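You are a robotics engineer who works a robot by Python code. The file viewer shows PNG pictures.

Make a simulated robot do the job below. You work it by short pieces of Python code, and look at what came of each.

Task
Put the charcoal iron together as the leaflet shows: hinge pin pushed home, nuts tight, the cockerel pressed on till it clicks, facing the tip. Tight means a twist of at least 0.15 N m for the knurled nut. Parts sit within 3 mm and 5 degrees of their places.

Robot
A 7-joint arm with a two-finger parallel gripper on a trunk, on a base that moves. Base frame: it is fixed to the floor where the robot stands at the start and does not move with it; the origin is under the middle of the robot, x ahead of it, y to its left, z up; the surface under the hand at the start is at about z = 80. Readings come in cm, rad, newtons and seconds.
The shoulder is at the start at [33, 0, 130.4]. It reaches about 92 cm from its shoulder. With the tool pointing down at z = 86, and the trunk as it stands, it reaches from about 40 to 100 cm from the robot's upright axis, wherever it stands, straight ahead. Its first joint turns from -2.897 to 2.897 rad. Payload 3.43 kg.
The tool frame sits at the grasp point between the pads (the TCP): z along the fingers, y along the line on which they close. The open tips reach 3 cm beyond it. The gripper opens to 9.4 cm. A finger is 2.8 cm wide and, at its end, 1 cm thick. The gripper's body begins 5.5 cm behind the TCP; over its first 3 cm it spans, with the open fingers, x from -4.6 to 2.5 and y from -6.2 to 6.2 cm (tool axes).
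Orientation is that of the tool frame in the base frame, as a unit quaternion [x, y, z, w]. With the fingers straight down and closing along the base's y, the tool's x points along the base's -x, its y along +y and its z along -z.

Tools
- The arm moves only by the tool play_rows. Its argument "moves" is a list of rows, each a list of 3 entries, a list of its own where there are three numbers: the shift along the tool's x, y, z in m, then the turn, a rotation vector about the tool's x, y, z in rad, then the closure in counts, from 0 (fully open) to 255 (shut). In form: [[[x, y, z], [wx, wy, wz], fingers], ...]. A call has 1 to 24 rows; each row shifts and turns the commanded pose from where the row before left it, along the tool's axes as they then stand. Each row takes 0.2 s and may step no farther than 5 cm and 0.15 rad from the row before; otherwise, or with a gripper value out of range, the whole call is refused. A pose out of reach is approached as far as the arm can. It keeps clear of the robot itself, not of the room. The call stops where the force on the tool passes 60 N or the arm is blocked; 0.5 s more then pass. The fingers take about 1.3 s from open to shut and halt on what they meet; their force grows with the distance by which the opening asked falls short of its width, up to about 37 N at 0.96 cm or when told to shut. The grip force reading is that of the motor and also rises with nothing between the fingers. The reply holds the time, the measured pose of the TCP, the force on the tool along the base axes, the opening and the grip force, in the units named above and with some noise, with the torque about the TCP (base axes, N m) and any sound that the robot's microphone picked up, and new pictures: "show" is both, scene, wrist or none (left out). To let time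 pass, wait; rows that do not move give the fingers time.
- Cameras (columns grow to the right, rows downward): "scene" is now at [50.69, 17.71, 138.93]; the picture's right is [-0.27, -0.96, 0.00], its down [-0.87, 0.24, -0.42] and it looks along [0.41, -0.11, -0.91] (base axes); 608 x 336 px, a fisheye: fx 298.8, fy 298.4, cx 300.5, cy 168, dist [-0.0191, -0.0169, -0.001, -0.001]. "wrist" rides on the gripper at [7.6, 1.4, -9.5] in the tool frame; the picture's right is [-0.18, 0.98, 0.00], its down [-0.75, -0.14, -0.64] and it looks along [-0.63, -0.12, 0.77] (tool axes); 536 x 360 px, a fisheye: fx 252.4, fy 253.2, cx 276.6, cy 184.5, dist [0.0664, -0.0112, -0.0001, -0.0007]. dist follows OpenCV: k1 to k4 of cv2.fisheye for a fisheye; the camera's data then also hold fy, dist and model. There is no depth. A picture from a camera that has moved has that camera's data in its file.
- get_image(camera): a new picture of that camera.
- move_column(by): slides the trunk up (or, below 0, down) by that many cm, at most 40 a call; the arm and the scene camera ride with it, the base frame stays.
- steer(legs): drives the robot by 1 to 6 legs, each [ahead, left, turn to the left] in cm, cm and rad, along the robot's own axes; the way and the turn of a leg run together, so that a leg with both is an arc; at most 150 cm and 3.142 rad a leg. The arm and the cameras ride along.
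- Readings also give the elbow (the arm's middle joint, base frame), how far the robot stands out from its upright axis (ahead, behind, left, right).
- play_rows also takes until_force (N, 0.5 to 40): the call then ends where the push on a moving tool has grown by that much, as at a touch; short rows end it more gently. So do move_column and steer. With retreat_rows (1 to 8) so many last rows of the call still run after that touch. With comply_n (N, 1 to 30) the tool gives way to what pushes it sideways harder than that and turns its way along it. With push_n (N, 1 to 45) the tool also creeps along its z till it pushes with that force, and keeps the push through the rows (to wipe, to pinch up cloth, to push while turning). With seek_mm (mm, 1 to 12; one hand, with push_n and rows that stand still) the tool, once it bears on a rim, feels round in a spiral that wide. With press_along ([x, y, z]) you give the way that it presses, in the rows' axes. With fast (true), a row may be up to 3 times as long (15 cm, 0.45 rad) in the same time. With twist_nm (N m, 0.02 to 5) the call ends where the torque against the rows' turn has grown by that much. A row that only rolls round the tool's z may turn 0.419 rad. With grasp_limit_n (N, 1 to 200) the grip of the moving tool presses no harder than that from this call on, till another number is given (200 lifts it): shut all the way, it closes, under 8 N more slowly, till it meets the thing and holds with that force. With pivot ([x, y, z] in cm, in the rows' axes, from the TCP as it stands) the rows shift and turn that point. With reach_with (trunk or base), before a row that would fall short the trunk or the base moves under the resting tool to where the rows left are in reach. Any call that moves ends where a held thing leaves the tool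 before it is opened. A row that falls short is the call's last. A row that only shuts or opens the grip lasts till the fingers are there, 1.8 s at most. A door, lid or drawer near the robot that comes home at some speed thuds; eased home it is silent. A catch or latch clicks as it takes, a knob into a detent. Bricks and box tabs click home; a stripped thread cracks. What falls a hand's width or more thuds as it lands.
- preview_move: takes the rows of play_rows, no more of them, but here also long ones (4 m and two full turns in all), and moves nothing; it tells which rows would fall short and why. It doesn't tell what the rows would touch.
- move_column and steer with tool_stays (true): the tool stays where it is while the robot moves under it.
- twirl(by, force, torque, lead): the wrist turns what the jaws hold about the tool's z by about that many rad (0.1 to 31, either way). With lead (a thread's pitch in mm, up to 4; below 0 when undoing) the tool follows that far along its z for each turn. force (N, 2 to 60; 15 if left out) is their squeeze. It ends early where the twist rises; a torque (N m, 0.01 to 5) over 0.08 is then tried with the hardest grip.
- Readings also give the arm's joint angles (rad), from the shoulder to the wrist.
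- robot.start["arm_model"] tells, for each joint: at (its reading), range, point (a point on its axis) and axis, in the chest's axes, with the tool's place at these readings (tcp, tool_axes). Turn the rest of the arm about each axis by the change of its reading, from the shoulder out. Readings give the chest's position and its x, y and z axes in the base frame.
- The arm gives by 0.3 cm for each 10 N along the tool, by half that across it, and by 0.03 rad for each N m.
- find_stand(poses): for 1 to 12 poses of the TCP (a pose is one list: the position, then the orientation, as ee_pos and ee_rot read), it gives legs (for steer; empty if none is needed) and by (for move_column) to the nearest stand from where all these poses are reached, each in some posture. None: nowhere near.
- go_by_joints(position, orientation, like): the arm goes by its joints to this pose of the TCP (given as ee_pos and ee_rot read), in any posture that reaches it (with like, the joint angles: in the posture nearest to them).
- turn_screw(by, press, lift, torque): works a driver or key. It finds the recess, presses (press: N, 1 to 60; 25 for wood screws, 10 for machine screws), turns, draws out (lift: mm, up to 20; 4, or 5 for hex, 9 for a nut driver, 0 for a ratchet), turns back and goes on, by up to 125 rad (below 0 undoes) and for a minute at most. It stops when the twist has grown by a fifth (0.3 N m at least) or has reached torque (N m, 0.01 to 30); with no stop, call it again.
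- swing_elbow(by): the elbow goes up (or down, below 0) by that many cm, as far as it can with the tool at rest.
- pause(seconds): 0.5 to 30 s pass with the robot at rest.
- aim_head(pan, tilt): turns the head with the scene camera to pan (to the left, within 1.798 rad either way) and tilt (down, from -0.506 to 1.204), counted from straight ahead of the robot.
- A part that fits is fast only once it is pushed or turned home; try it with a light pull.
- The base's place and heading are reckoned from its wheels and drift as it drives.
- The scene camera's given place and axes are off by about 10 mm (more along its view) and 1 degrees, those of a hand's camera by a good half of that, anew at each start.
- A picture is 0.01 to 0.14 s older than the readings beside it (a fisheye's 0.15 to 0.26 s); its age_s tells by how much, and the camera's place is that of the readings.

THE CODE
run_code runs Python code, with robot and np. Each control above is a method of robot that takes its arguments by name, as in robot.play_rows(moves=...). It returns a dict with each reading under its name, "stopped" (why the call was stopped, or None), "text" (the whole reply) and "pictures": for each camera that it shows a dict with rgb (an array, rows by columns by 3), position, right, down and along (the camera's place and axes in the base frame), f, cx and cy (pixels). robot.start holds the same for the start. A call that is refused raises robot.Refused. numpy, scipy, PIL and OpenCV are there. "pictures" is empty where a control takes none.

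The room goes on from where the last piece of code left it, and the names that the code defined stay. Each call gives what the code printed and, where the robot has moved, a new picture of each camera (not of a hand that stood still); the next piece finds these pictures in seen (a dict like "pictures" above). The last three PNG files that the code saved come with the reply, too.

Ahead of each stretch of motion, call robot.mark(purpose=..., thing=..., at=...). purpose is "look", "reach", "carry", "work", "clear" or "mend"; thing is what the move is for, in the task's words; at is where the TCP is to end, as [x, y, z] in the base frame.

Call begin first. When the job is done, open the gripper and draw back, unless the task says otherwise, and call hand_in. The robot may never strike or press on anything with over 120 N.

Request:
begin()

```text
The code runs in /workdir/runs/start0.
time_s: 0.0
ee_pos: [63.43, -27.37, 115.45]
ee_rot: [0.0, 1.0, 0.0, 0.0]
ft_force: [0.1, -0.3, -0.1]
torque: [0.01, -0.01, -0.01]
opening: 9.41
grasp_force: 0.1
joint angles: [-0.22, 1.546, 1.395, 1.909, -1.606, -1.745, -1.689]
elbow: [70.06, 4.55, 130.11]
trunk travel left (down, up): [-49.9, 11.1]
robot x, y, heading: [0.07, -0.26, 0.002]
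stands out: [77.6, 45.0, 29.0, 33.5]
chest position: [33.02, -0.01, 130.48]
chest axes: [[1.0, 0.0, -0.0002], [0.0, 1.0, 0.0], [0.0002, 0.0, 1.0]]
head pan, tilt: [-0.271, 1.136]
at 0 s; pictures: scene, wrist
```

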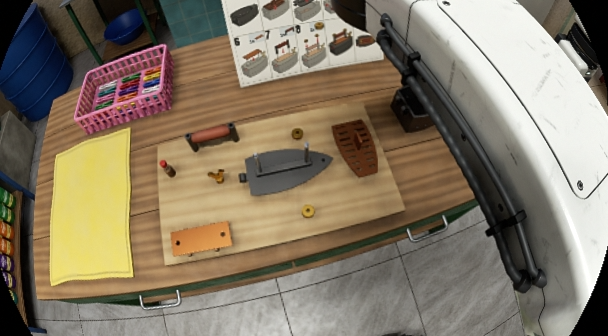

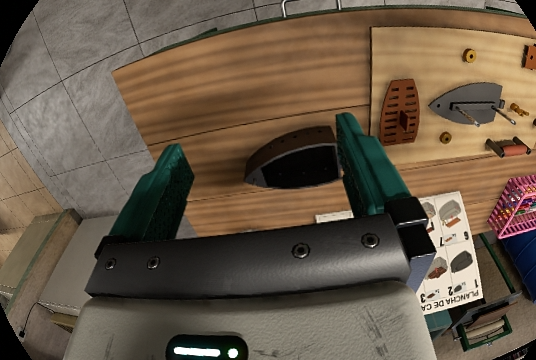

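```python
from PIL import Image
import cv2, json
print(robot.start.keys())
for k,v in robot.start.items():
    if k not in('pictures','text'): print(k,v)
for c,p in robot.start['pictures'].items():
    print(c,{k:v for k,v in p.items() if k!='rgb'})
def save(p,name,box=None,s=3):
    im=Image.fromarray(np.asarray(p['rgb']).astype(np.uint8))
    if box: im=im.crop(box)
    im=im.resize((int(im.width*s),int(im.height*s)),Image.BICUBIC); im.save(name)
P=robot.start['pictures']
save(P['scene'],'a.png',(140,90,450,280),5)
save(P['scene'],'b.png',(210,0,400,100),7)
save(P['wrist'],'c.png',(220,10,536,330),4)
```

```text
dict_keys(['stopped', 'text', 'time_s', 'ee_pos', 'ee_rot', 'ft_force', 'torque', 'opening', 'grasp_force', 'joint angles', 'elbow', 'trunk travel left (down, up)', 'robot x, y, heading', 'stands out', 'chest position', 'chest axes', 'head pan, tilt', 'pictures', 'arm_model'])
stopped None
time_s 0.0
ee_pos [63.43, -27.37, 115.45]
ee_rot [0.0, 1.0, 0.0, 0.0]
ft_force [0.1, -0.3, -0.1]
torque [0.01, -0.01, -0.01]
opening 9.41
grasp_force 0.1
joint angles [-0.22, 1.546, 1.395, 1.909, -1.606, -1.745, -1.689]
elbow [70.06, 4.55, 130.11]
trunk travel left (down, up) [-49.9, 11.1]
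robot x, y, heading [0.07, -0.26, 0.002]
stands out [77.6, 45.0, 29.0, 33.5]
chest position [33.02, -0.01, 130.48]
chest axes [[1.0, 0.0, -0.0002], [0.0, 1.0, 0.0], [0.0002, 0.0, 1.0]]
head pan, tilt [-0.271, 1.136]
arm_model {'at': [-0.22044, 1.54584, 1.39365, 1.90852, -1.60623, -1.74603, -1.68896], 'range': [[-2.86234, 2.86234], [-1.15192, 2.16421], [-2.56563, 2.56563], [0.03491, 2.56563], [-2.86234, 2.86234], [-2.00713, 2.00713], [-3.00197, 3.00197]], 'point': [[-0.03, 0.0, 10.03], [-0.03, 0.0, 0.03], [10.83, 2.43, -0.25], [36.99, 4.51, -0.23], [39.49, -6.2, 1.74], [30.48, -27.31, 5.64], [30.48, -27.32, -1.36]], 'axis': [[0.0002, 0.0, -1.0], [0.2187, -0.9758, 0.0001], [0.9755, 0.2186, -0.0247], [0.0148, -0.1773, -0.9841], [-0.1161, -0.9778, 0.1744], [-0.993, 0.1179, -0.0002], [0.0002, -0.0001, -1.0]], 'slides': [False, False, False, False, False, False, False], 'tcp': [30.48, -27.32, -14.86], 'tool_axes': [[-1.0, 0.0, -0.0002], [0.0, 1.0, -0.0001], [0.0002, -0.0001, -1.0]]}
scene {'position': array([ 50.69,  17.71, 138.93]), 'right': array([-2.668e-01, -9.638e-01,  1.000e-04]), 'down': array([-0.8742,  0.2419, -0.4211]), 'along': array([ 0.4058, -0.1124, -0.907 ]), 'f': 298.8, 'cx': 300.5, 'cy': 168.0, 'fy': 298.4, 'dist': array([-0.0191, -0.0169, -0.001 , -0.001 ]), 'model': 'fisheye', 'age_s': 0.207}
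wrist {'position': array([ 55.98, -25.76, 125.12]), 'right': array([ 0.1844,  0.9829, -0.001 ]), 'down': array([ 0.754 , -0.1408,  0.6416]), 'along': array([ 0.6305, -0.119 , -0.767 ]), 'f': 252.4, 'cx': 276.6, 'cy': 184.5, 'fy': 253.2, 'dist': array([ 0.0664, -0.0112, -0.0001, -0.0007]), 'model': 'fisheye', 'age_s': 0.171}
at 0 s; pictures: a.png, b.png, c.png
```

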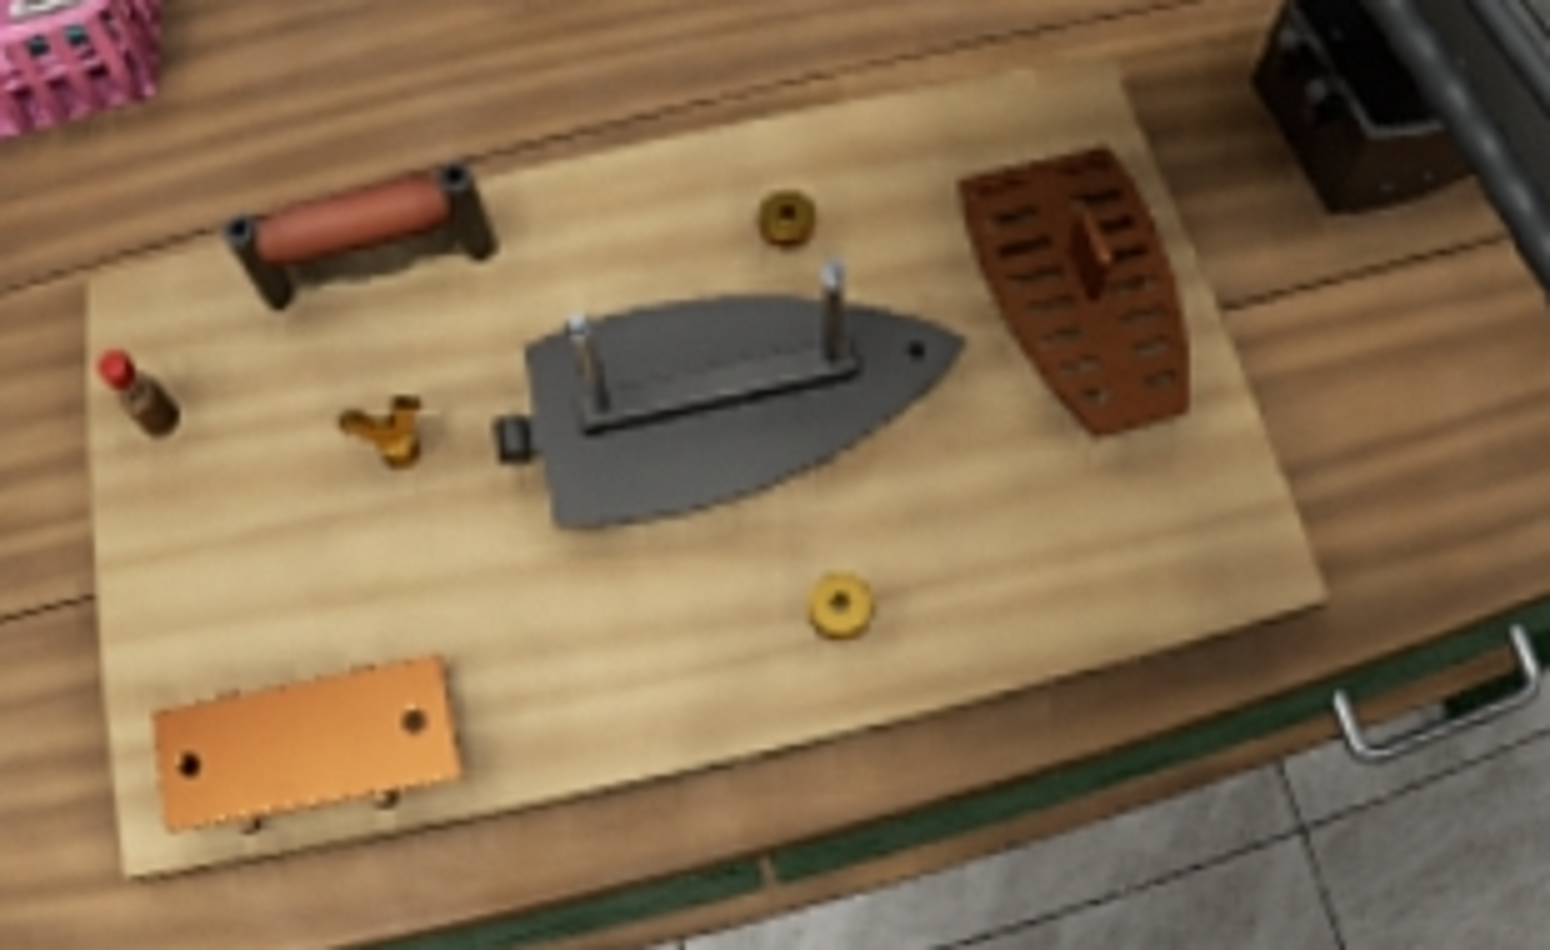

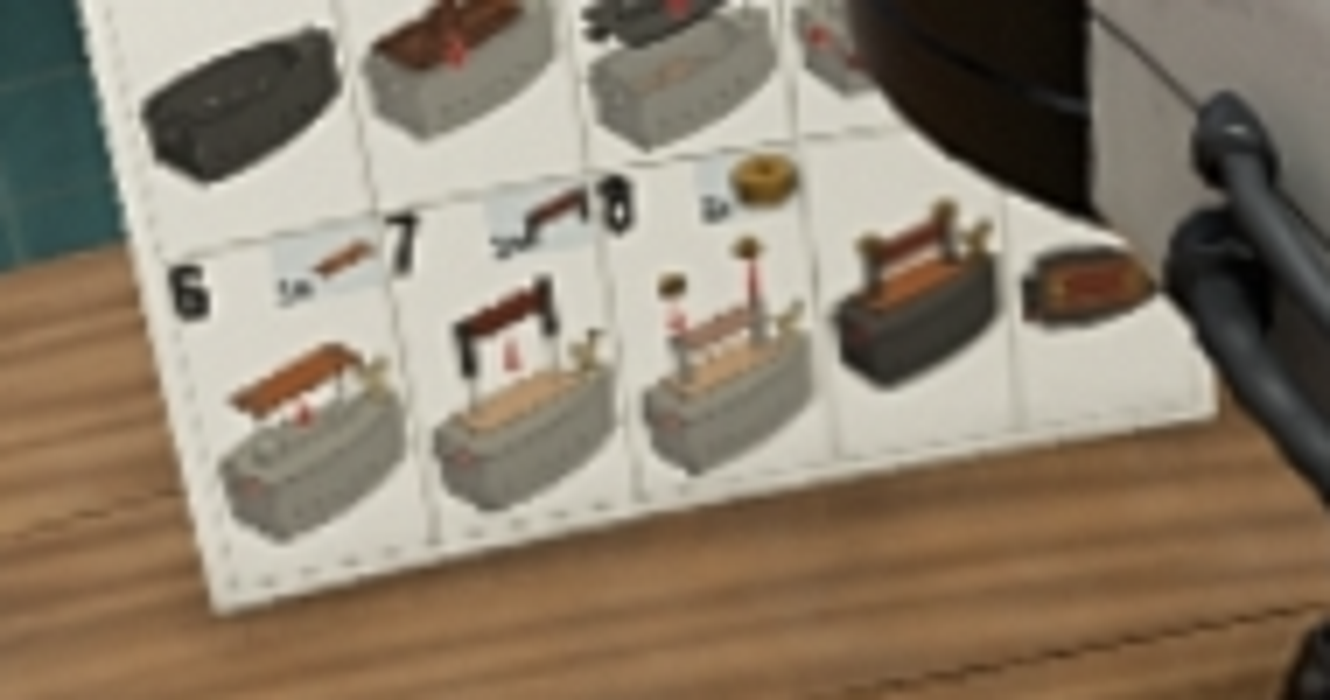

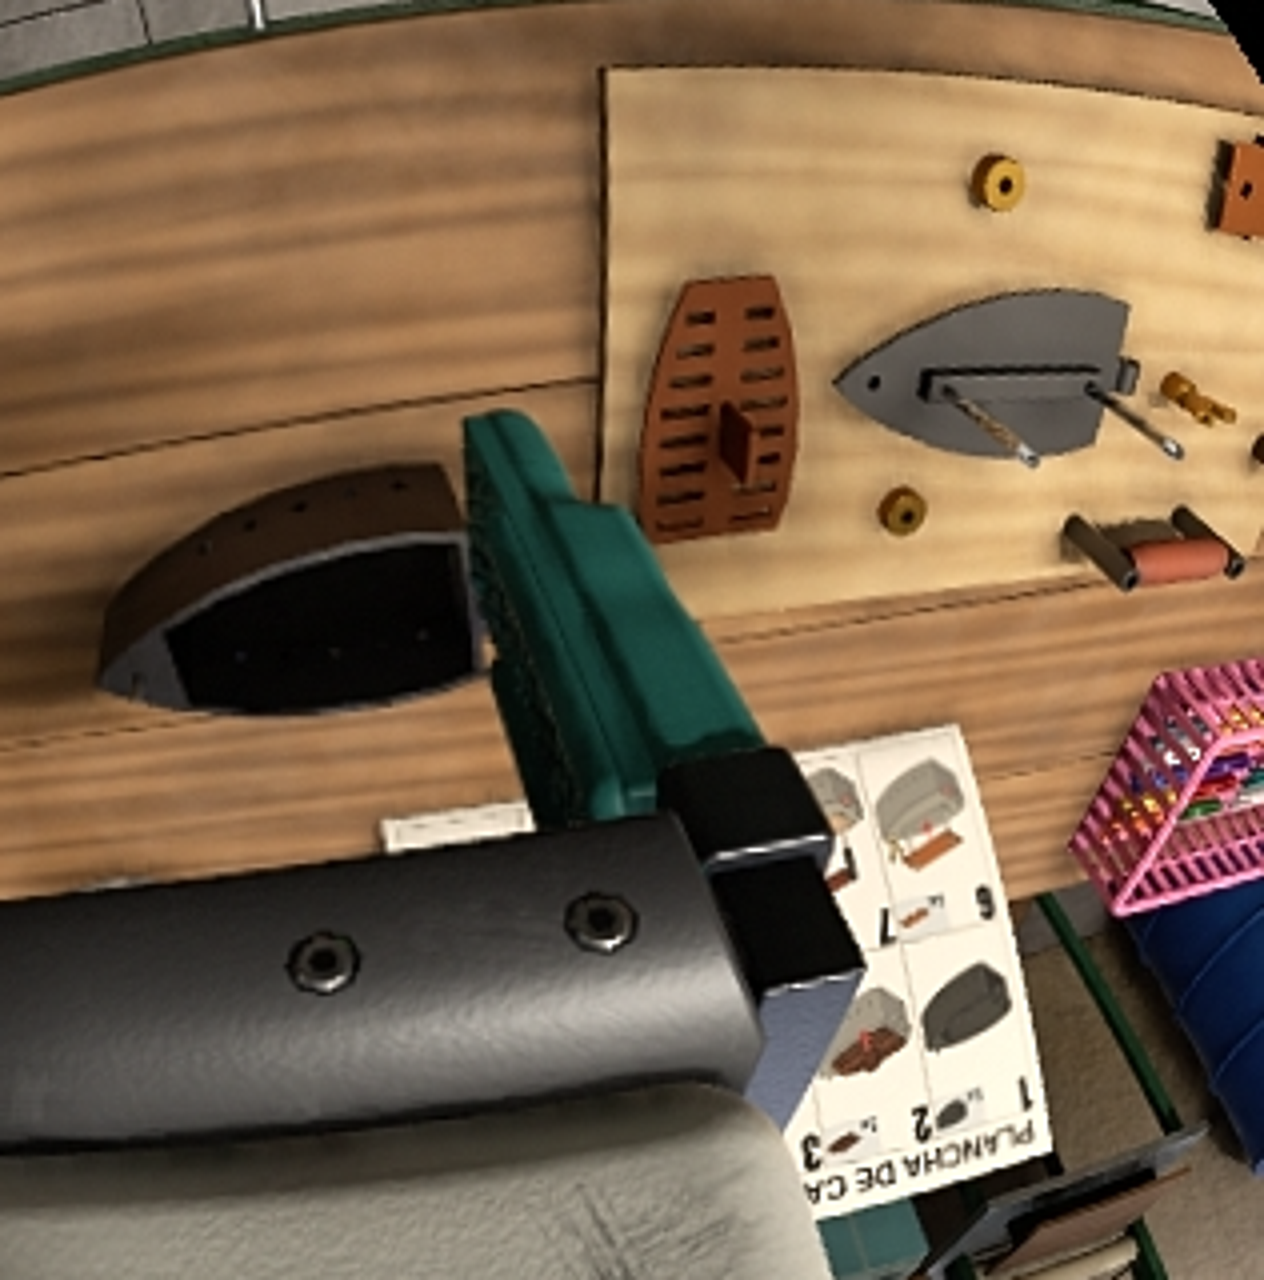

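```python
from scipy.spatial.transform import Rotation as Rot
def camR(p): return np.array([p['right'],p['down'],p['along']],float).T
def ray(p,u,v):
    x=(u-p['cx'])/p['f']; y=(v-p['cy'])/p['fy']; td=np.hypot(x,y); k=p['dist']; t=td
    for _ in range(20):
        t=td/(1+k[0]*t**2+k[1]*t**4+k[2]*t**6+k[3]*t**8)
    s=np.sin(t)/max(td,1e-9)
    d=camR(p)@np.array([x*s,y*s,np.cos(t)]); return d/np.linalg.norm(d)
def onz(p,u,v,z):
    d=ray(p,u,v); o=np.array(p['position'],float); return o+d*(z-o[2])/d[2]
def proj(p,X):
    X=np.asarray(X,float); c=(X-np.array(p['position']))@camR(p)
    r=np.hypot(c[...,0],c[...,1]); t=np.arctan2(r,c[...,2]); k=p['dist']
    td=t*(1+k[0]*t**2+k[1]*t**4+k[2]*t**6+k[3]*t**8); s=td/np.maximum(r,1e-9)
    return np.stack([p['cx']+p['f']*c[...,0]*s,p['cy']+p['fy']*c[...,1]*s],-1)
def tri(obs):
    A=np.zeros((3,3));b=np.zeros(3)
    for p,u,v in obs:
        d=ray(p,u,v);M=np.eye(3)-np.outer(d,d);A+=M;b+=M@np.array(p['position'])
    X=np.linalg.solve(A,b)
    return X,[np.round(proj(p,X)-[u,v],1) for p,u,v in obs]
def grab(cam,n=6):
    ps=[]
    for i in range(n):
        r=robot.get_image(camera=cam); ps.append(r['pictures'][cam])
    q=dict(ps[-1]); q['rgb']=np.mean([np.asarray(a['rgb'],float) for a in ps],0)
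    for k in('position','right','down','along'): q[k]=np.mean([a[k] for a in ps],0)
    return q
S0=grab('scene');W0=grab('wrist')
robot.mark(purpose='look',thing='leaflet',at=[63.43,-27.37,115.45])
r=robot.aim_head(pan=-0.3,tilt=0.75)
print(r['text'])
S1=grab('scene')
save(S1,'a.png',(200,30,440,220),6)
```

```text
time_s: 1.3
ee_pos: [63.43, -27.37, 115.45]
ee_rot: [0.0, 1.0, 0.0, 0.0]
ft_force: [-0.9, 0.1, 0.4]
torque: [0.02, -0.03, -0.02]
opening: 9.41
grasp_force: 0.1
joint angles: [-0.22, 1.546, 1.395, 1.909, -1.606, -1.745, -1.689]
elbow: [70.06, 4.55, 130.11]
trunk travel left (down, up): [-49.9, 11.1]
robot x, y, heading: [0.07, -0.26, 0.002]
stands out: [77.6, 45.0, 29.0, 33.5]
chest position: [33.02, -0.01, 130.48]
chest axes: [[1.0, 0.0, -0.0002], [0.0, 1.0, 0.0], [0.0002, 0.0, 1.0]]
head pan, tilt: [-0.3, 0.749]
at 1 s; pictures: scene, wrist, a.png
```

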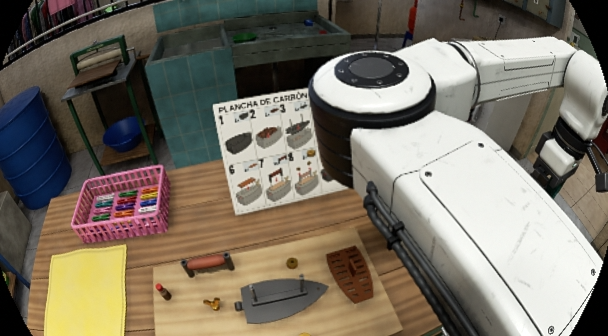

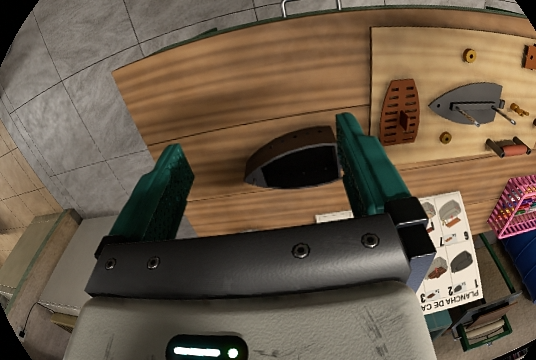

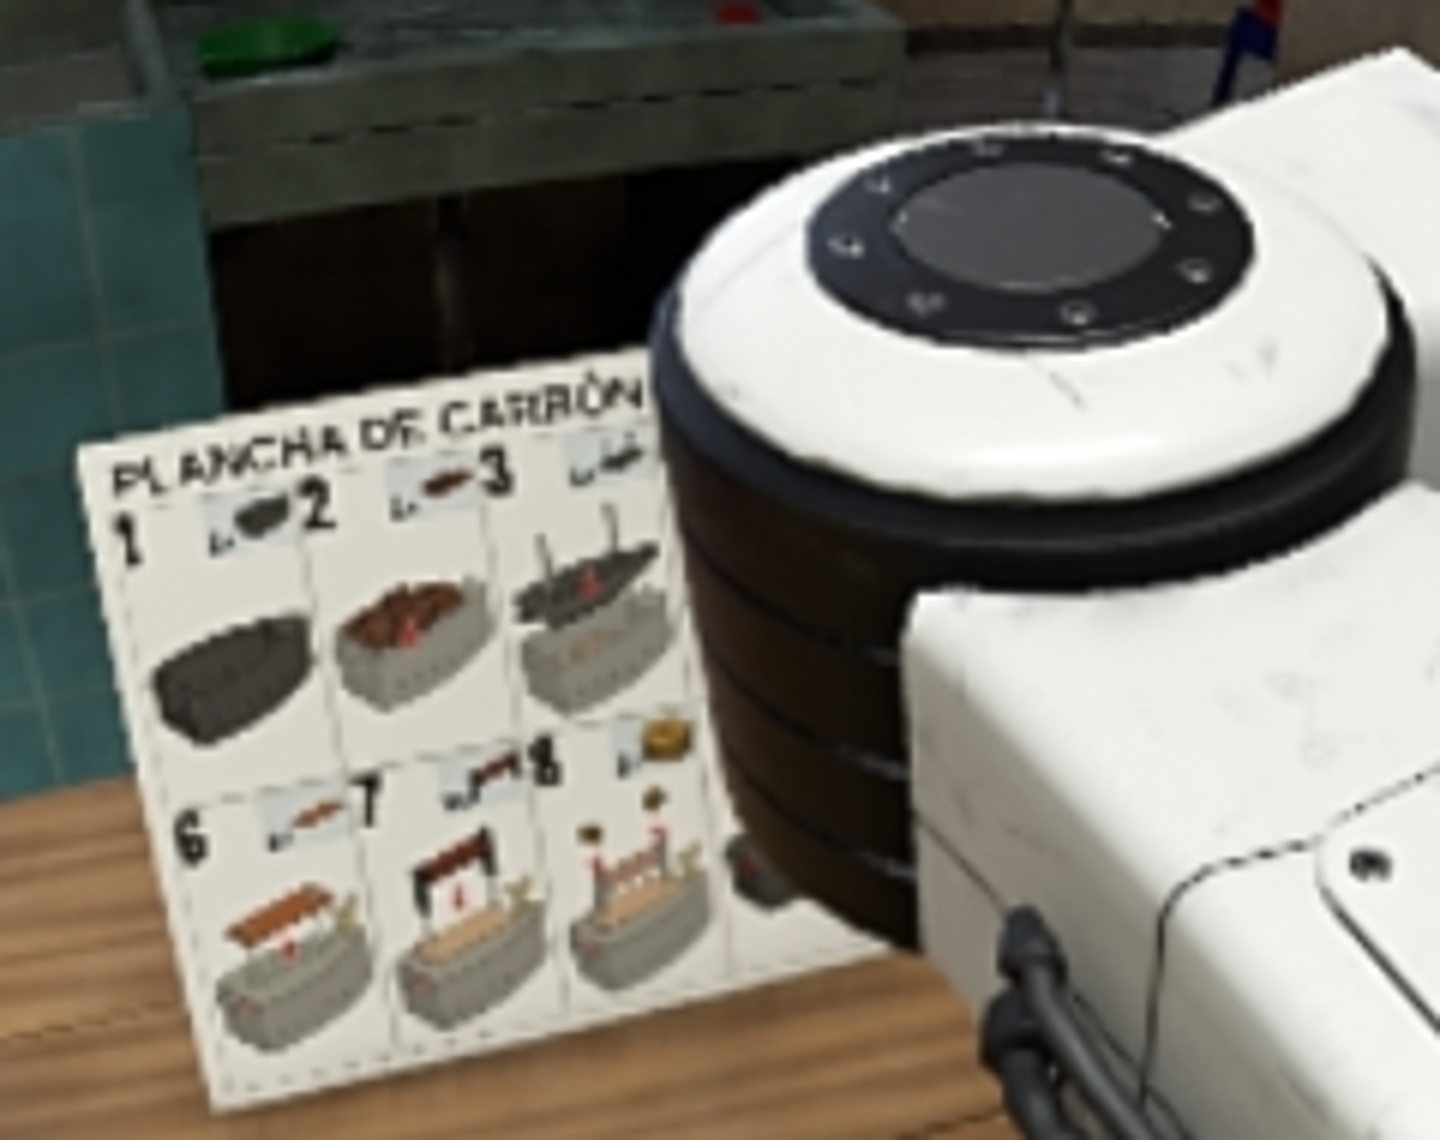

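```python
def A(x,y): return (140+x/5-.4,90+y/5-.4)
def C(x,y): return (220+x/4-.375,10+y/4-.375)
pts={'nut1':((840,601),(1004,186)),'nut2':((787,211),(906,514)),'lidtip':((965,341),(835,383)),'lidhole':((916,350),(874,383)),
'studF':((834,268),(1033,461)),'studR':((577,322),(1177,452)),'board_nr':((1325,600),(606,68)),'grate_nl':((1096,436),(772,276)),'grate_nr':((1188,409),(688,281)),'grate_fl':((958,183),(778,528)),'grate_fr':((1109,147),(652,543)),
'handleR':((455,176),(1130,580)),'handleL':((239,231),(1236,567)),'shieldholeR':((414,721),(1246,189)),'lidrearN':((556,524),(1130,304)),'lidrearF':((526,348),(1094,446))}
for k,(a,c) in pts.items():
    X,e=tri([(S0,*A(*a)),(W0,*C(*c))]); print(k,X.round(2),e)
for k,a in {'pin':(160,420),'cock':(400,452),'shL':(189,765),'bodyc':(1335,212)}.items(): print(k,onz(S0,*A(*a),81).round(1))
print(onz(S0,241,87,80),onz(S0,383,59,80))
for c in [(98,685),(465,535),(482,675)]: print(onz(W0,*C(*c),86))
print(S1['position'])
AM=robot.start['arm_model']
def fk(q,chest=(33.02,-0.01,130.48)):
    T=np.eye(4); pts=[]
    for i in range(7):
        a=np.array(AM['axis'][i]);a/=np.linalg.norm(a);p=np.array(AM['point'][i])
        pts.append((T@np.r_[p,1])[:3]+chest)
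        R=Rot.from_rotvec(a*(q[i]-AM['at'][i])).as_matrix();M=np.eye(4);M[:3,:3]=R;M[:3,3]=p-R@p;T=T@M
    return (T@np.r_[AM['tcp'],1])[:3]+chest, T[:3,:3]@np.array(AM['tool_axes']).T, np.array(pts)
print(fk(np.zeros(7)))
```

```text
nut1 [67.88 11.45 79.22] [array([-0.2, -0.6]), array([-0. , -0.6])]
nut2 [87.06  8.53 79.  ] [array([-0.2, -0.9]), array([-0. , -0.9])]
lidtip [78.42  2.51 78.69] [array([-0.2, -1. ]), array([-0.1, -1.1])]
lidhole [78.5   4.85 78.89] [array([-0.2, -1.1]), array([-0. , -1.2])]
studF [78.62  8.82 88.08] [array([-0.3, -1.4]), array([-0. , -1.5])]
studR [78.9  19.09 88.12] [array([-0.2, -1.1]), array([-0., -1.])]
board_nr [62.15 -9.69 77.28] [array([-0. , -0.1]), array([-0. , -0.2])]
grate_nl [72.34 -1.72 78.59] [array([-0.2, -0.8]), array([-0.1, -0.9])]
grate_nr [72.32 -6.29 78.65] [array([-0.1, -0.5]), array([-0. , -0.5])]
grate_fl [8.689e+01 6.000e-02 7.869e+01] [array([-0.3, -1.8]), array([-0.1, -2. ])]
grate_fr [86.72 -7.8  79.01] [array([-0.2, -1.4]), array([-0.1, -1.5])]
handleR [89.81 23.08 84.42] [array([-0.2, -1.4]), array([-0. , -1.3])]
handleL [90.01 33.37 84.41] [array([-0.2, -1.5]), array([-0. , -1.4])]
shieldholeR [67.16 29.87 79.78] [array([-0.2, -0.6]), array([-0. , -0.5])]
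lidrearN [74.45 22.24 79.17] [array([-0.2, -0.9]), array([-0. , -0.8])]
lidrearF [83.31 21.86 79.25] [array([-0.3, -1.7]), array([-0. , -1.6])]
pin [83.1 39.1 81. ]
cock [78.5 28.1 81. ]
shL [67.  39.7 81. ]
bodyc [ 79.  -16.5  81. ]
[103.68286213  19.14570953  80.        ] [104.14438046 -21.76669867  80.        ]
[ 86.01312178 -38.05951392  86.        ]
[ 80.58463241 -19.47514631  86.        ]
[ 88.9108739  -18.95756272  86.        ]
[ 53.21  16.71 142.08]
(array([33.01536693, -6.47607226, 40.01214131]), array([[-9.99999989e-01,  5.52429585e-05,  2.41661071e-04],
       [ 5.52297814e-05,  9.99999994e-01, -1.37295685e-04],
       [-2.41668654e-04, -1.37282336e-04, -9.99999986e-01]]), array([[ 3.29900000e+01, -1.00000000e-02,  1.40510000e+02],
       [ 3.29900484e+01, -9.56268202e-03,  1.30510000e+02],
       [ 3.29878880e+01, -1.40491144e-02,  1.19377935e+02],
       [ 3.67441303e+01, -1.54892842e-02,  9.34055833e+01],
       [ 3.29987141e+01, -1.35659035e-02,  8.28790999e+01],
       [ 3.30037126e+01, -6.47431346e+00,  6.05121395e+01],
       [ 3.30148044e+01, -6.47556892e+00,  5.35121413e+01]]))
at 1 s; pictures: none, as the robot has not moved
```

```python
from scipy.optimize import least_squares
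RG=np.array(AM['range'])
R0=np.array([[-1,0,0],[0,1,0],[0,0,-1.]])
def Rz(d): return Rot.from_euler('z',d,degrees=True).as_matrix()
def Ry(d): return Rot.from_euler('y',d,degrees=True).as_matrix()
def Rx(d): return Rot.from_euler('x',d,degrees=True).as_matrix()
def Rdown(psi): return Rz(psi)@R0
def ik(pos,R,q0,q3=None):
    def f(q):
        p,Rr,_=fk(q); e=np.r_[(p-pos),30*Rot.from_matrix(Rr@R.T).as_rotvec()]
        return np.r_[e,0.02*(q-q0),0 if q3 is None else 5*(q[2]-q3)]
    s=least_squares(f,np.clip(q0,RG[:,0]+1e-3,RG[:,1]-1e-3),bounds=(RG[:,0],RG[:,1]))
    return s.x,np.linalg.norm(s.fun[:6])
for nm,pos,R in [('grate',[80,-4,86],Rdown(0)),('body+90',[82,-27,90],Rdown(90)),('body-90',[82,-27,90],Rdown(-90)),('hi+90',[82,-27,108],Rdown(90)),('handle',[88,28,86],Rdown(90)),('shield',[66,35,85],Rdown(90)),('pinins',[76,-18,87],Ry(-45)@R0)]:
    for q0 in ([0.5,1.3,-1.7,1.3,1.6,-1.3,1.2],[0.5,1.3,-1.7,1.3,-1.5,1.3,-1.9],[0.3,1.5,-2.4,1.3,2.3,-1.0,0.8],[-0.3,1.5,2.4,1.3,-2.3,-1.0,-0.8]):
        q,e=ik(np.array(pos,float),R,np.array(q0),q0[2]); print(nm,q.round(2),round(e,2),fk(q)[2][3].round(0))
```

```text
grate [ 1.02  0.88 -1.7   1.84  0.88 -1.64  0.84] 0.0 [ 51. -22. 107.]
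grate [ 0.95  1.1  -1.7   1.48 -2.03  1.41 -2.55] 0.0 [ 55. -25. 113.]
grate [ 0.69  1.66 -2.4   1.88  1.36 -0.76  1.24] 0.0 [ 63. -22. 131.]
grate [-0.49  1.63  2.4   1.46 -1.77 -0.76 -0.86] 0.0 [ 67.  15. 130.]
body+90 [ 1.22  1.18 -1.7   1.57  1.17 -1.45 -1.17] 0.0 [ 48. -31. 116.]
body+90 [ 0.93  1.86 -2.57  1.8  -2.47  0.38 -3.  ] 16.62 [ 56. -28. 138.]
body+90 [ 0.94  1.74 -2.4   1.59  1.8  -0.75 -1.1 ] 0.0 [ 57. -28. 134.]
body+90 [ 0.02  1.65  2.4   1.17 -2.05 -0.86 -2.55] 0.0 [ 70.  -3. 131.]
body-90 [ 1.22  1.18 -1.7   1.57  1.17 -1.45  1.98] 0.0 [ 48. -31. 116.]
body-90 [ 1.16  1.27 -1.7   1.15 -1.8   1.34 -1.53] 0.0 [ 50. -31. 119.]
body-90 [ 0.94  1.74 -2.4   1.59  1.8  -0.75  2.04] 0.0 [ 57. -29. 134.]
body-90 [ 0.03  1.65  2.4   1.17 -2.05 -0.86  0.59] 0.0 [ 70.  -3. 131.]
hi+90 [ 1.24  1.65 -1.7   1.75  1.62 -1.43 -1.07] 0.0 [ 49. -34. 133.]
hi+90 [ 0.96  2.16 -2.57  1.93 -2.4   0.21 -3.  ] 18.93 [ 53. -25. 149.]
hi+90 [ 0.92  2.16 -2.39  1.7   2.27 -0.83 -1.33] 0.01 [ 55. -24. 149.]
hi+90 [-0.02  2.04  2.4   1.38 -2.33 -0.98 -2.48] 0.0 [ 67.  -2. 145.]
handle [ 0.04  1.18 -1.7   1.18  1.25 -1.31 -0.37] 0.0 [ 67.   2. 116.]
handle [-0.06  1.63 -2.41  1.33 -1.69  0.68 -3.  ] 12.27 [ 70.   5. 130.]
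handle [-0.17  1.57 -2.4   1.17  1.97 -0.82 -0.4 ] 0.0 [ 69.   9. 128.]
handle [-0.82  1.46  2.4   0.74 -2.18 -0.96 -1.34] 0.0 [ 60.  25. 124.]
shield [ 0.09  0.89 -1.7   1.78  0.88 -1.61  0.15] 0.0 [ 62.   1. 107.]
shield [-0.08  1.38 -2.04  1.48 -1.79  1.09 -3.  ] 2.25 [ 69.   6. 122.]
shield [-0.23  1.63 -2.4   1.83  1.38 -0.76  0.54] 0.0 [ 69.  11. 130.]
shield [-1.38  1.6   2.4   1.41 -1.78 -0.76 -1.49] 0.0 [ 43.  36. 129.]
pinins [ 2.14  0.37 -2.03  2.06  0.33 -1.1   0.03] 0.74 [ 30. -12.  95.]
pinins [ 1.86  0.77 -1.83  1.88 -2.5   0.84 -3.  ] 0.13 [ 29. -25. 103.]
pinins [ 1.57  1.24 -2.4   1.99 -0.12 -0.65  1.44] 0.0 [ 36. -34. 116.]
pinins [-0.05  1.59  2.4   1.91 -0.5  -1.27 -2.39] 0.0 [ 70.  -1. 129.]
at 1 s; pictures: none, as the robot has not moved
```

```python
tp=np.array([78,-13,103.]);q,e=ik(tp,Rdown(0),np.array([1.1,1.4,-1.9,1.8,1.4,-1.3,0.8]),-1.9);print(q,e,fk(q)[2][3])
robot.mark(purpose='reach',thing='grate',at=list(tp))
r=robot.go_by_joints(position=list(tp),orientation=[0,1,0,0],like=[float(a) for a in q])
print(r['text'])
S2=grab('scene');W2=grab('wrist')
save(S2,'a.png',(200,70,390,220),8)
save(W2,'b.png',None,3)
```

```text
[ 1.13532686  1.73357746 -1.89998961  2.10242248  1.54746411 -1.20573974
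  0.94424536] 1.0472423967220696e-05 [ 51.73345458 -31.8889164  135.32745309]
time_s: 10.7
ee_pos: [78.15, -13.05, 102.93]
ee_rot: [0.002, 1.0, 0.002, 0.001]
ft_force: [0.2, -0.2, 0.0]
torque: [-0.02, -0.03, 0.0]
opening: 9.41
grasp_force: 0.2
joint angles: [1.15, 1.696, -1.866, 2.103, 1.531, -1.248, 0.944]
elbow: [51.25, -32.45, 133.93]
trunk travel left (down, up): [-49.9, 11.1]
robot x, y, heading: [0.07, -0.26, 0.002]
stands out: [83.0, 45.0, 29.0, 40.2]
chest position: [33.01, -0.06, 130.31]
chest axes: [[1.0, 0.0, -0.0002], [0.0, 1.0, 0.0], [0.0002, 0.0, 1.0]]
head pan, tilt: [-0.3, 0.749]
at 11 s; pictures: scene, wrist, a.png, b.png
```

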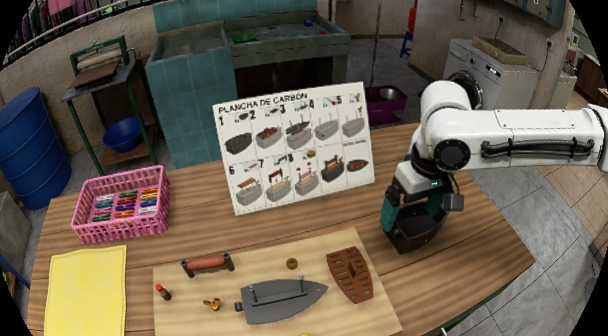

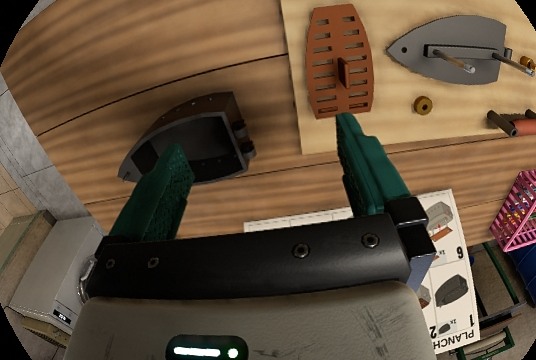

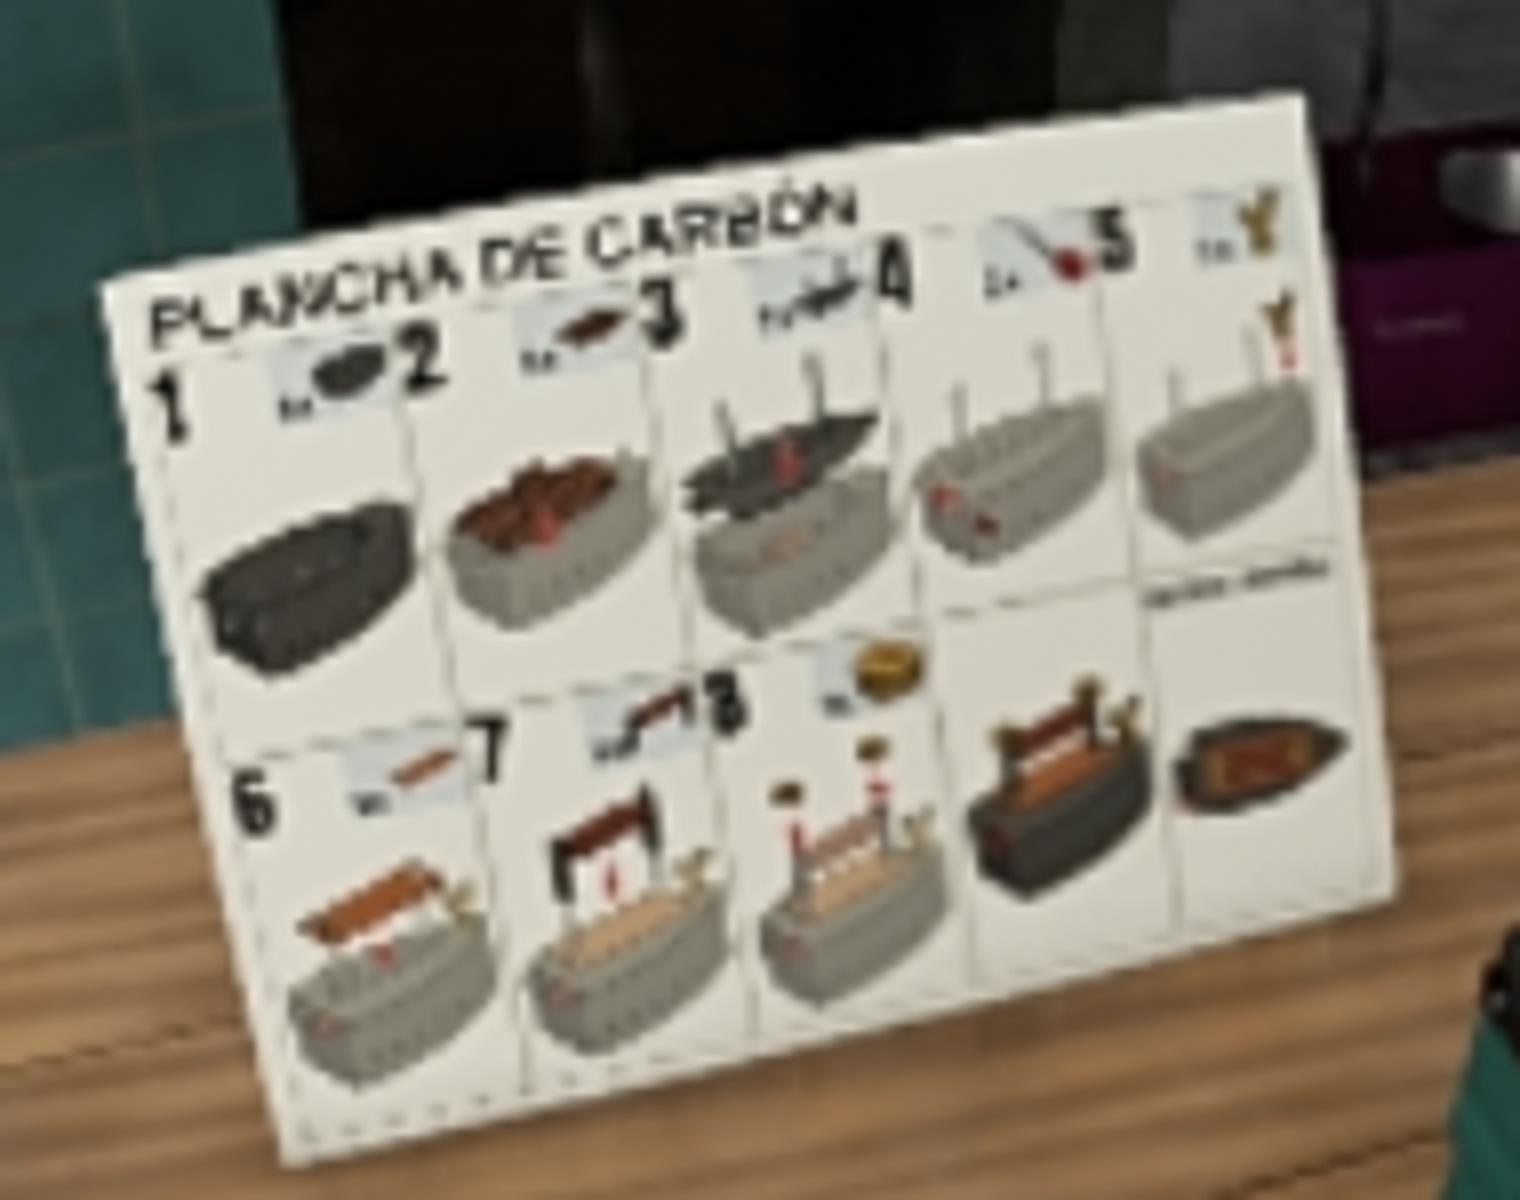

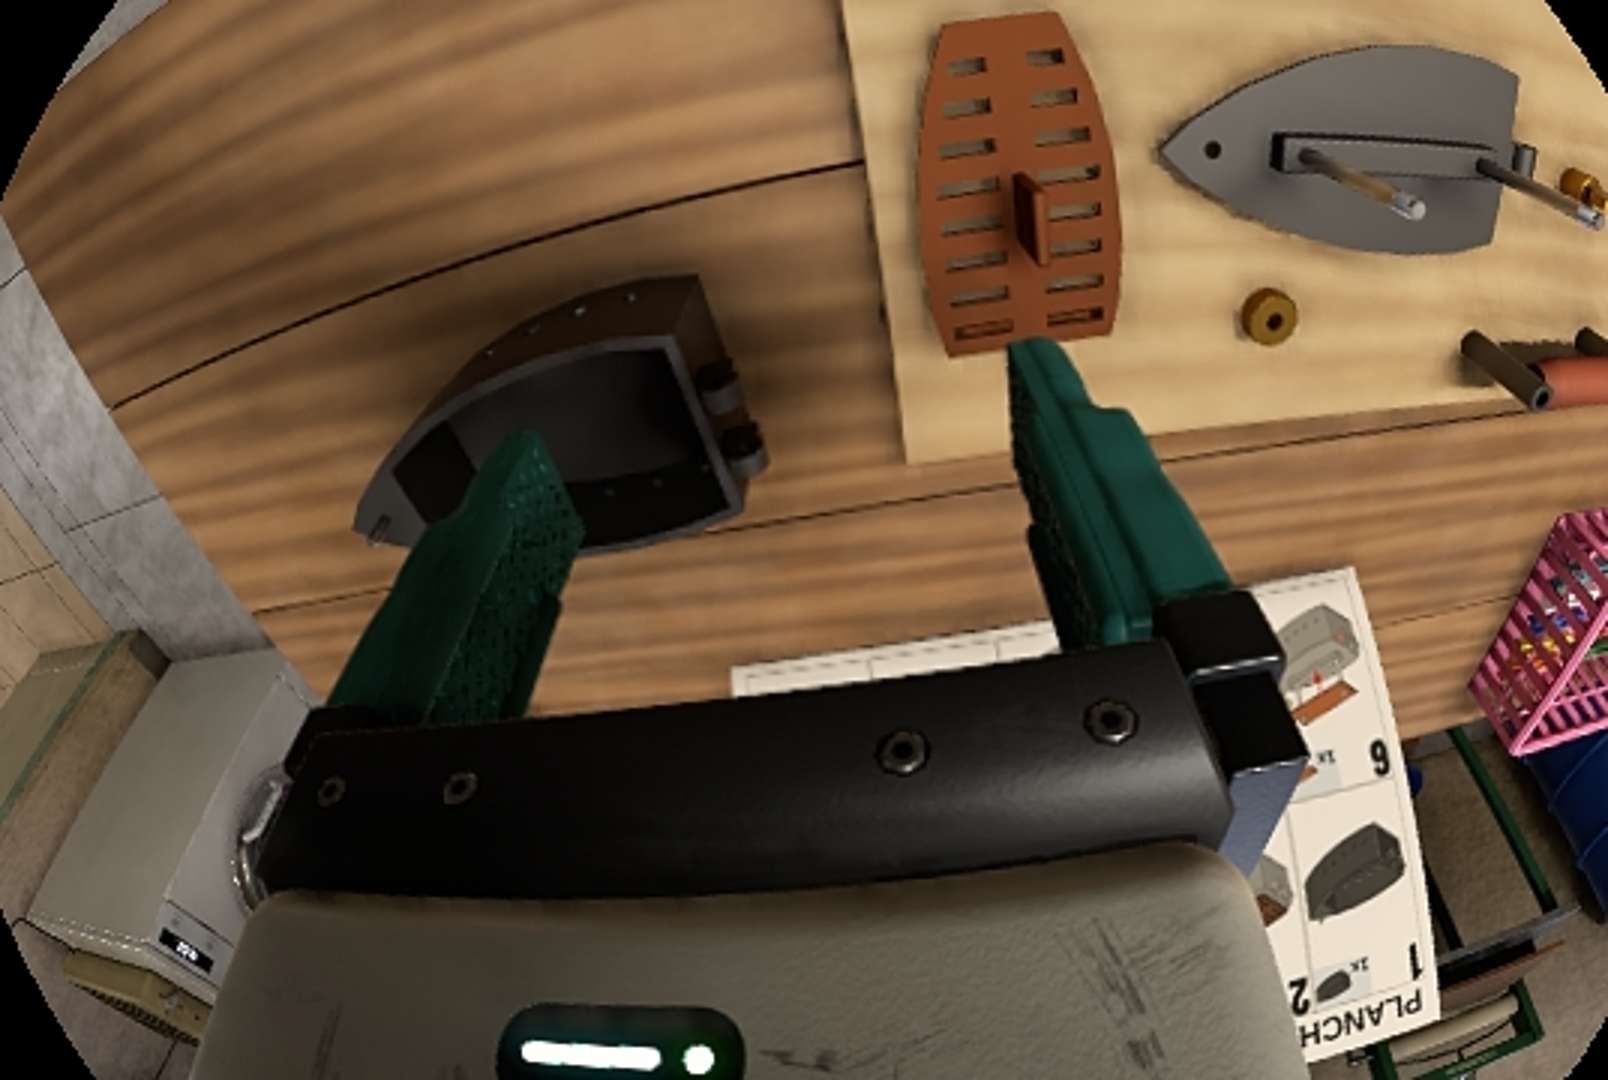

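```python
from PIL import ImageDraw
def zoom(p,box,s=6,gam=1.0,marks=None,lines=None,step=10):
    x0,y0,x1,y1=box
    a=np.clip(np.asarray(p['rgb'],float)/255,0,1)**gam*255
    M=np.array([[1/s,0,x0],[0,1/s,y0]],float)
    im=cv2.warpAffine(a.astype(np.float32),M,(int((x1-x0)*s),int((y1-y0)*s)),flags=cv2.INTER_CUBIC|cv2.WARP_INVERSE_MAP)
    im=Image.fromarray(np.clip(im,0,255).astype(np.uint8));d=ImageDraw.Draw(im)
    for x in range(int(np.ceil(x0/step))*step,int(x1),step):
        d.line([((x-x0)*s,0),((x-x0)*s,6)],fill='cyan');d.text(((x-x0)*s+2,6),str(x),fill='cyan')
    for y in range(int(np.ceil(y0/step))*step,int(y1),step):
        d.line([(0,(y-y0)*s),(6,(y-y0)*s)],fill='cyan');d.text((8,(y-y0)*s-4),str(y),fill='cyan')
    if marks is not None:
        for X in marks:
            u,v=(proj(p,X) if len(X)==3 else X);u=(u-x0)*s;v=(v-y0)*s
            d.line([(u-5,v),(u+5,v)],fill='lime');d.line([(u,v-5),(u,v+5)],fill='lime')
    if lines is not None:
        for L in lines:
            uv=(proj(p,np.array(L))-[x0,y0])*s; d.line([tuple(t) for t in uv],fill='lime')
    return im
def ortho(p,z,xr,yr,s=50,gam=1.0,grid=True,marks=None):
    # picture: up=+x, left=+y
    xs=xr[1]-np.arange(int((xr[1]-xr[0])*s))/s; ys=yr[1]-np.arange(int((yr[1]-yr[0])*s))/s
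    X,Y=np.meshgrid(xs,ys,indexing='ij');uv=proj(p,np.stack([X,Y,0*X+z],-1)).astype(np.float32)
    a=np.clip(np.asarray(p['rgb'],float)/255,0,1)**gam*255
    im=cv2.remap(a.astype(np.float32),uv[...,0],uv[...,1],cv2.INTER_CUBIC)
    im=Image.fromarray(np.clip(im,0,255).astype(np.uint8));d=ImageDraw.Draw(im)
    if grid:
        for x in range(int(np.ceil(xr[0])),int(np.floor(xr[1]))+1):
            d.text((2,(xr[1]-x)*s-4),str(x),fill='cyan')
            for y in range(int(np.ceil(yr[0])),int(np.floor(yr[1]))+1):
                u=(yr[1]-y)*s;v=(xr[1]-x)*s;d.ellipse([u-1,v-1,u+1,v+1],fill='cyan')
        for y in range(int(np.ceil(yr[0])),int(np.floor(yr[1]))+1): d.text(((yr[1]-y)*s-6,2),str(y),fill='cyan')
    if marks is not None:
        for m in marks:
            u=(yr[1]-m[1])*s;v=(xr[1]-m[0])*s;d.line([(u-6,v),(u+6,v)],fill='lime');d.line([(u,v-6),(u,v+6)],fill='lime')
    return im
def cat(ims,name,vert=False):
    W=max(i.width for i in ims) if vert else sum(i.width for i in ims);H=sum(i.height for i in ims) if vert else max(i.height for i in ims)
    o=Image.new('RGB',(W,H));k=0
    for i in ims:
        o.paste(i,(0,k) if vert else (k,0));k+=i.height if vert else i.width
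    o.save(name)
rr=robot.get_image(camera='wrist');print(rr.keys(),rr['text'])
for i in range(3):
    p=robot.get_image(camera='wrist')['pictures']['wrist'];print(p['position'],p['right'],p['down'],p['along'])
print(W0['position'],R0.T@(W0['position']-[63.43,-27.37,115.45]),R0.T@camR(W0))
Rr=Rot.from_quat(r['ee_rot']).as_matrix();print(Rr.T@(W2['position']-r['ee_pos']),Rr.T@camR(W2))
zoom(W2,(286,0,536,160),6).save('a.png')
zoom(W0,(360,20,536,170),8).save('b.png')
cat([zoom(W2,(110,85,270,195),7,0.6),zoom(W0,(235,105,395,200),7,0.6)],'c.png',True)
```

```text
dict_keys(['stopped', 'text', 'taken', 'pictures']) taken
[ 70.38 -11.5  112.53] [0.1873 0.9822 0.0045] [ 0.7518 -0.1463  0.643 ] [ 0.6322 -0.1171 -0.7658]
[ 70.38 -11.5  112.53] [0.1873 0.9822 0.0045] [ 0.7518 -0.1463  0.643 ] [ 0.6322 -0.1171 -0.7658]
[ 70.38 -11.5  112.53] [0.1873 0.9822 0.0045] [ 0.7518 -0.1463  0.643 ] [ 0.6322 -0.1171 -0.7658]
[ 55.98 -25.76 125.12] [ 7.45  1.61 -9.67] [[-0.1844 -0.754  -0.6305]
 [ 0.9829 -0.1408 -0.119 ]
 [ 0.001  -0.6416  0.767 ]]
[ 7.75700542  1.55736461 -9.60931228] [[-1.83374398e-01 -7.53659106e-01 -6.31137082e-01]
 [ 9.82950747e-01 -1.40718945e-01 -1.17638114e-01]
 [-1.99024109e-04 -6.42068579e-01  7.66593861e-01]]
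at 11 s; pictures: a.png, b.png, c.png
```

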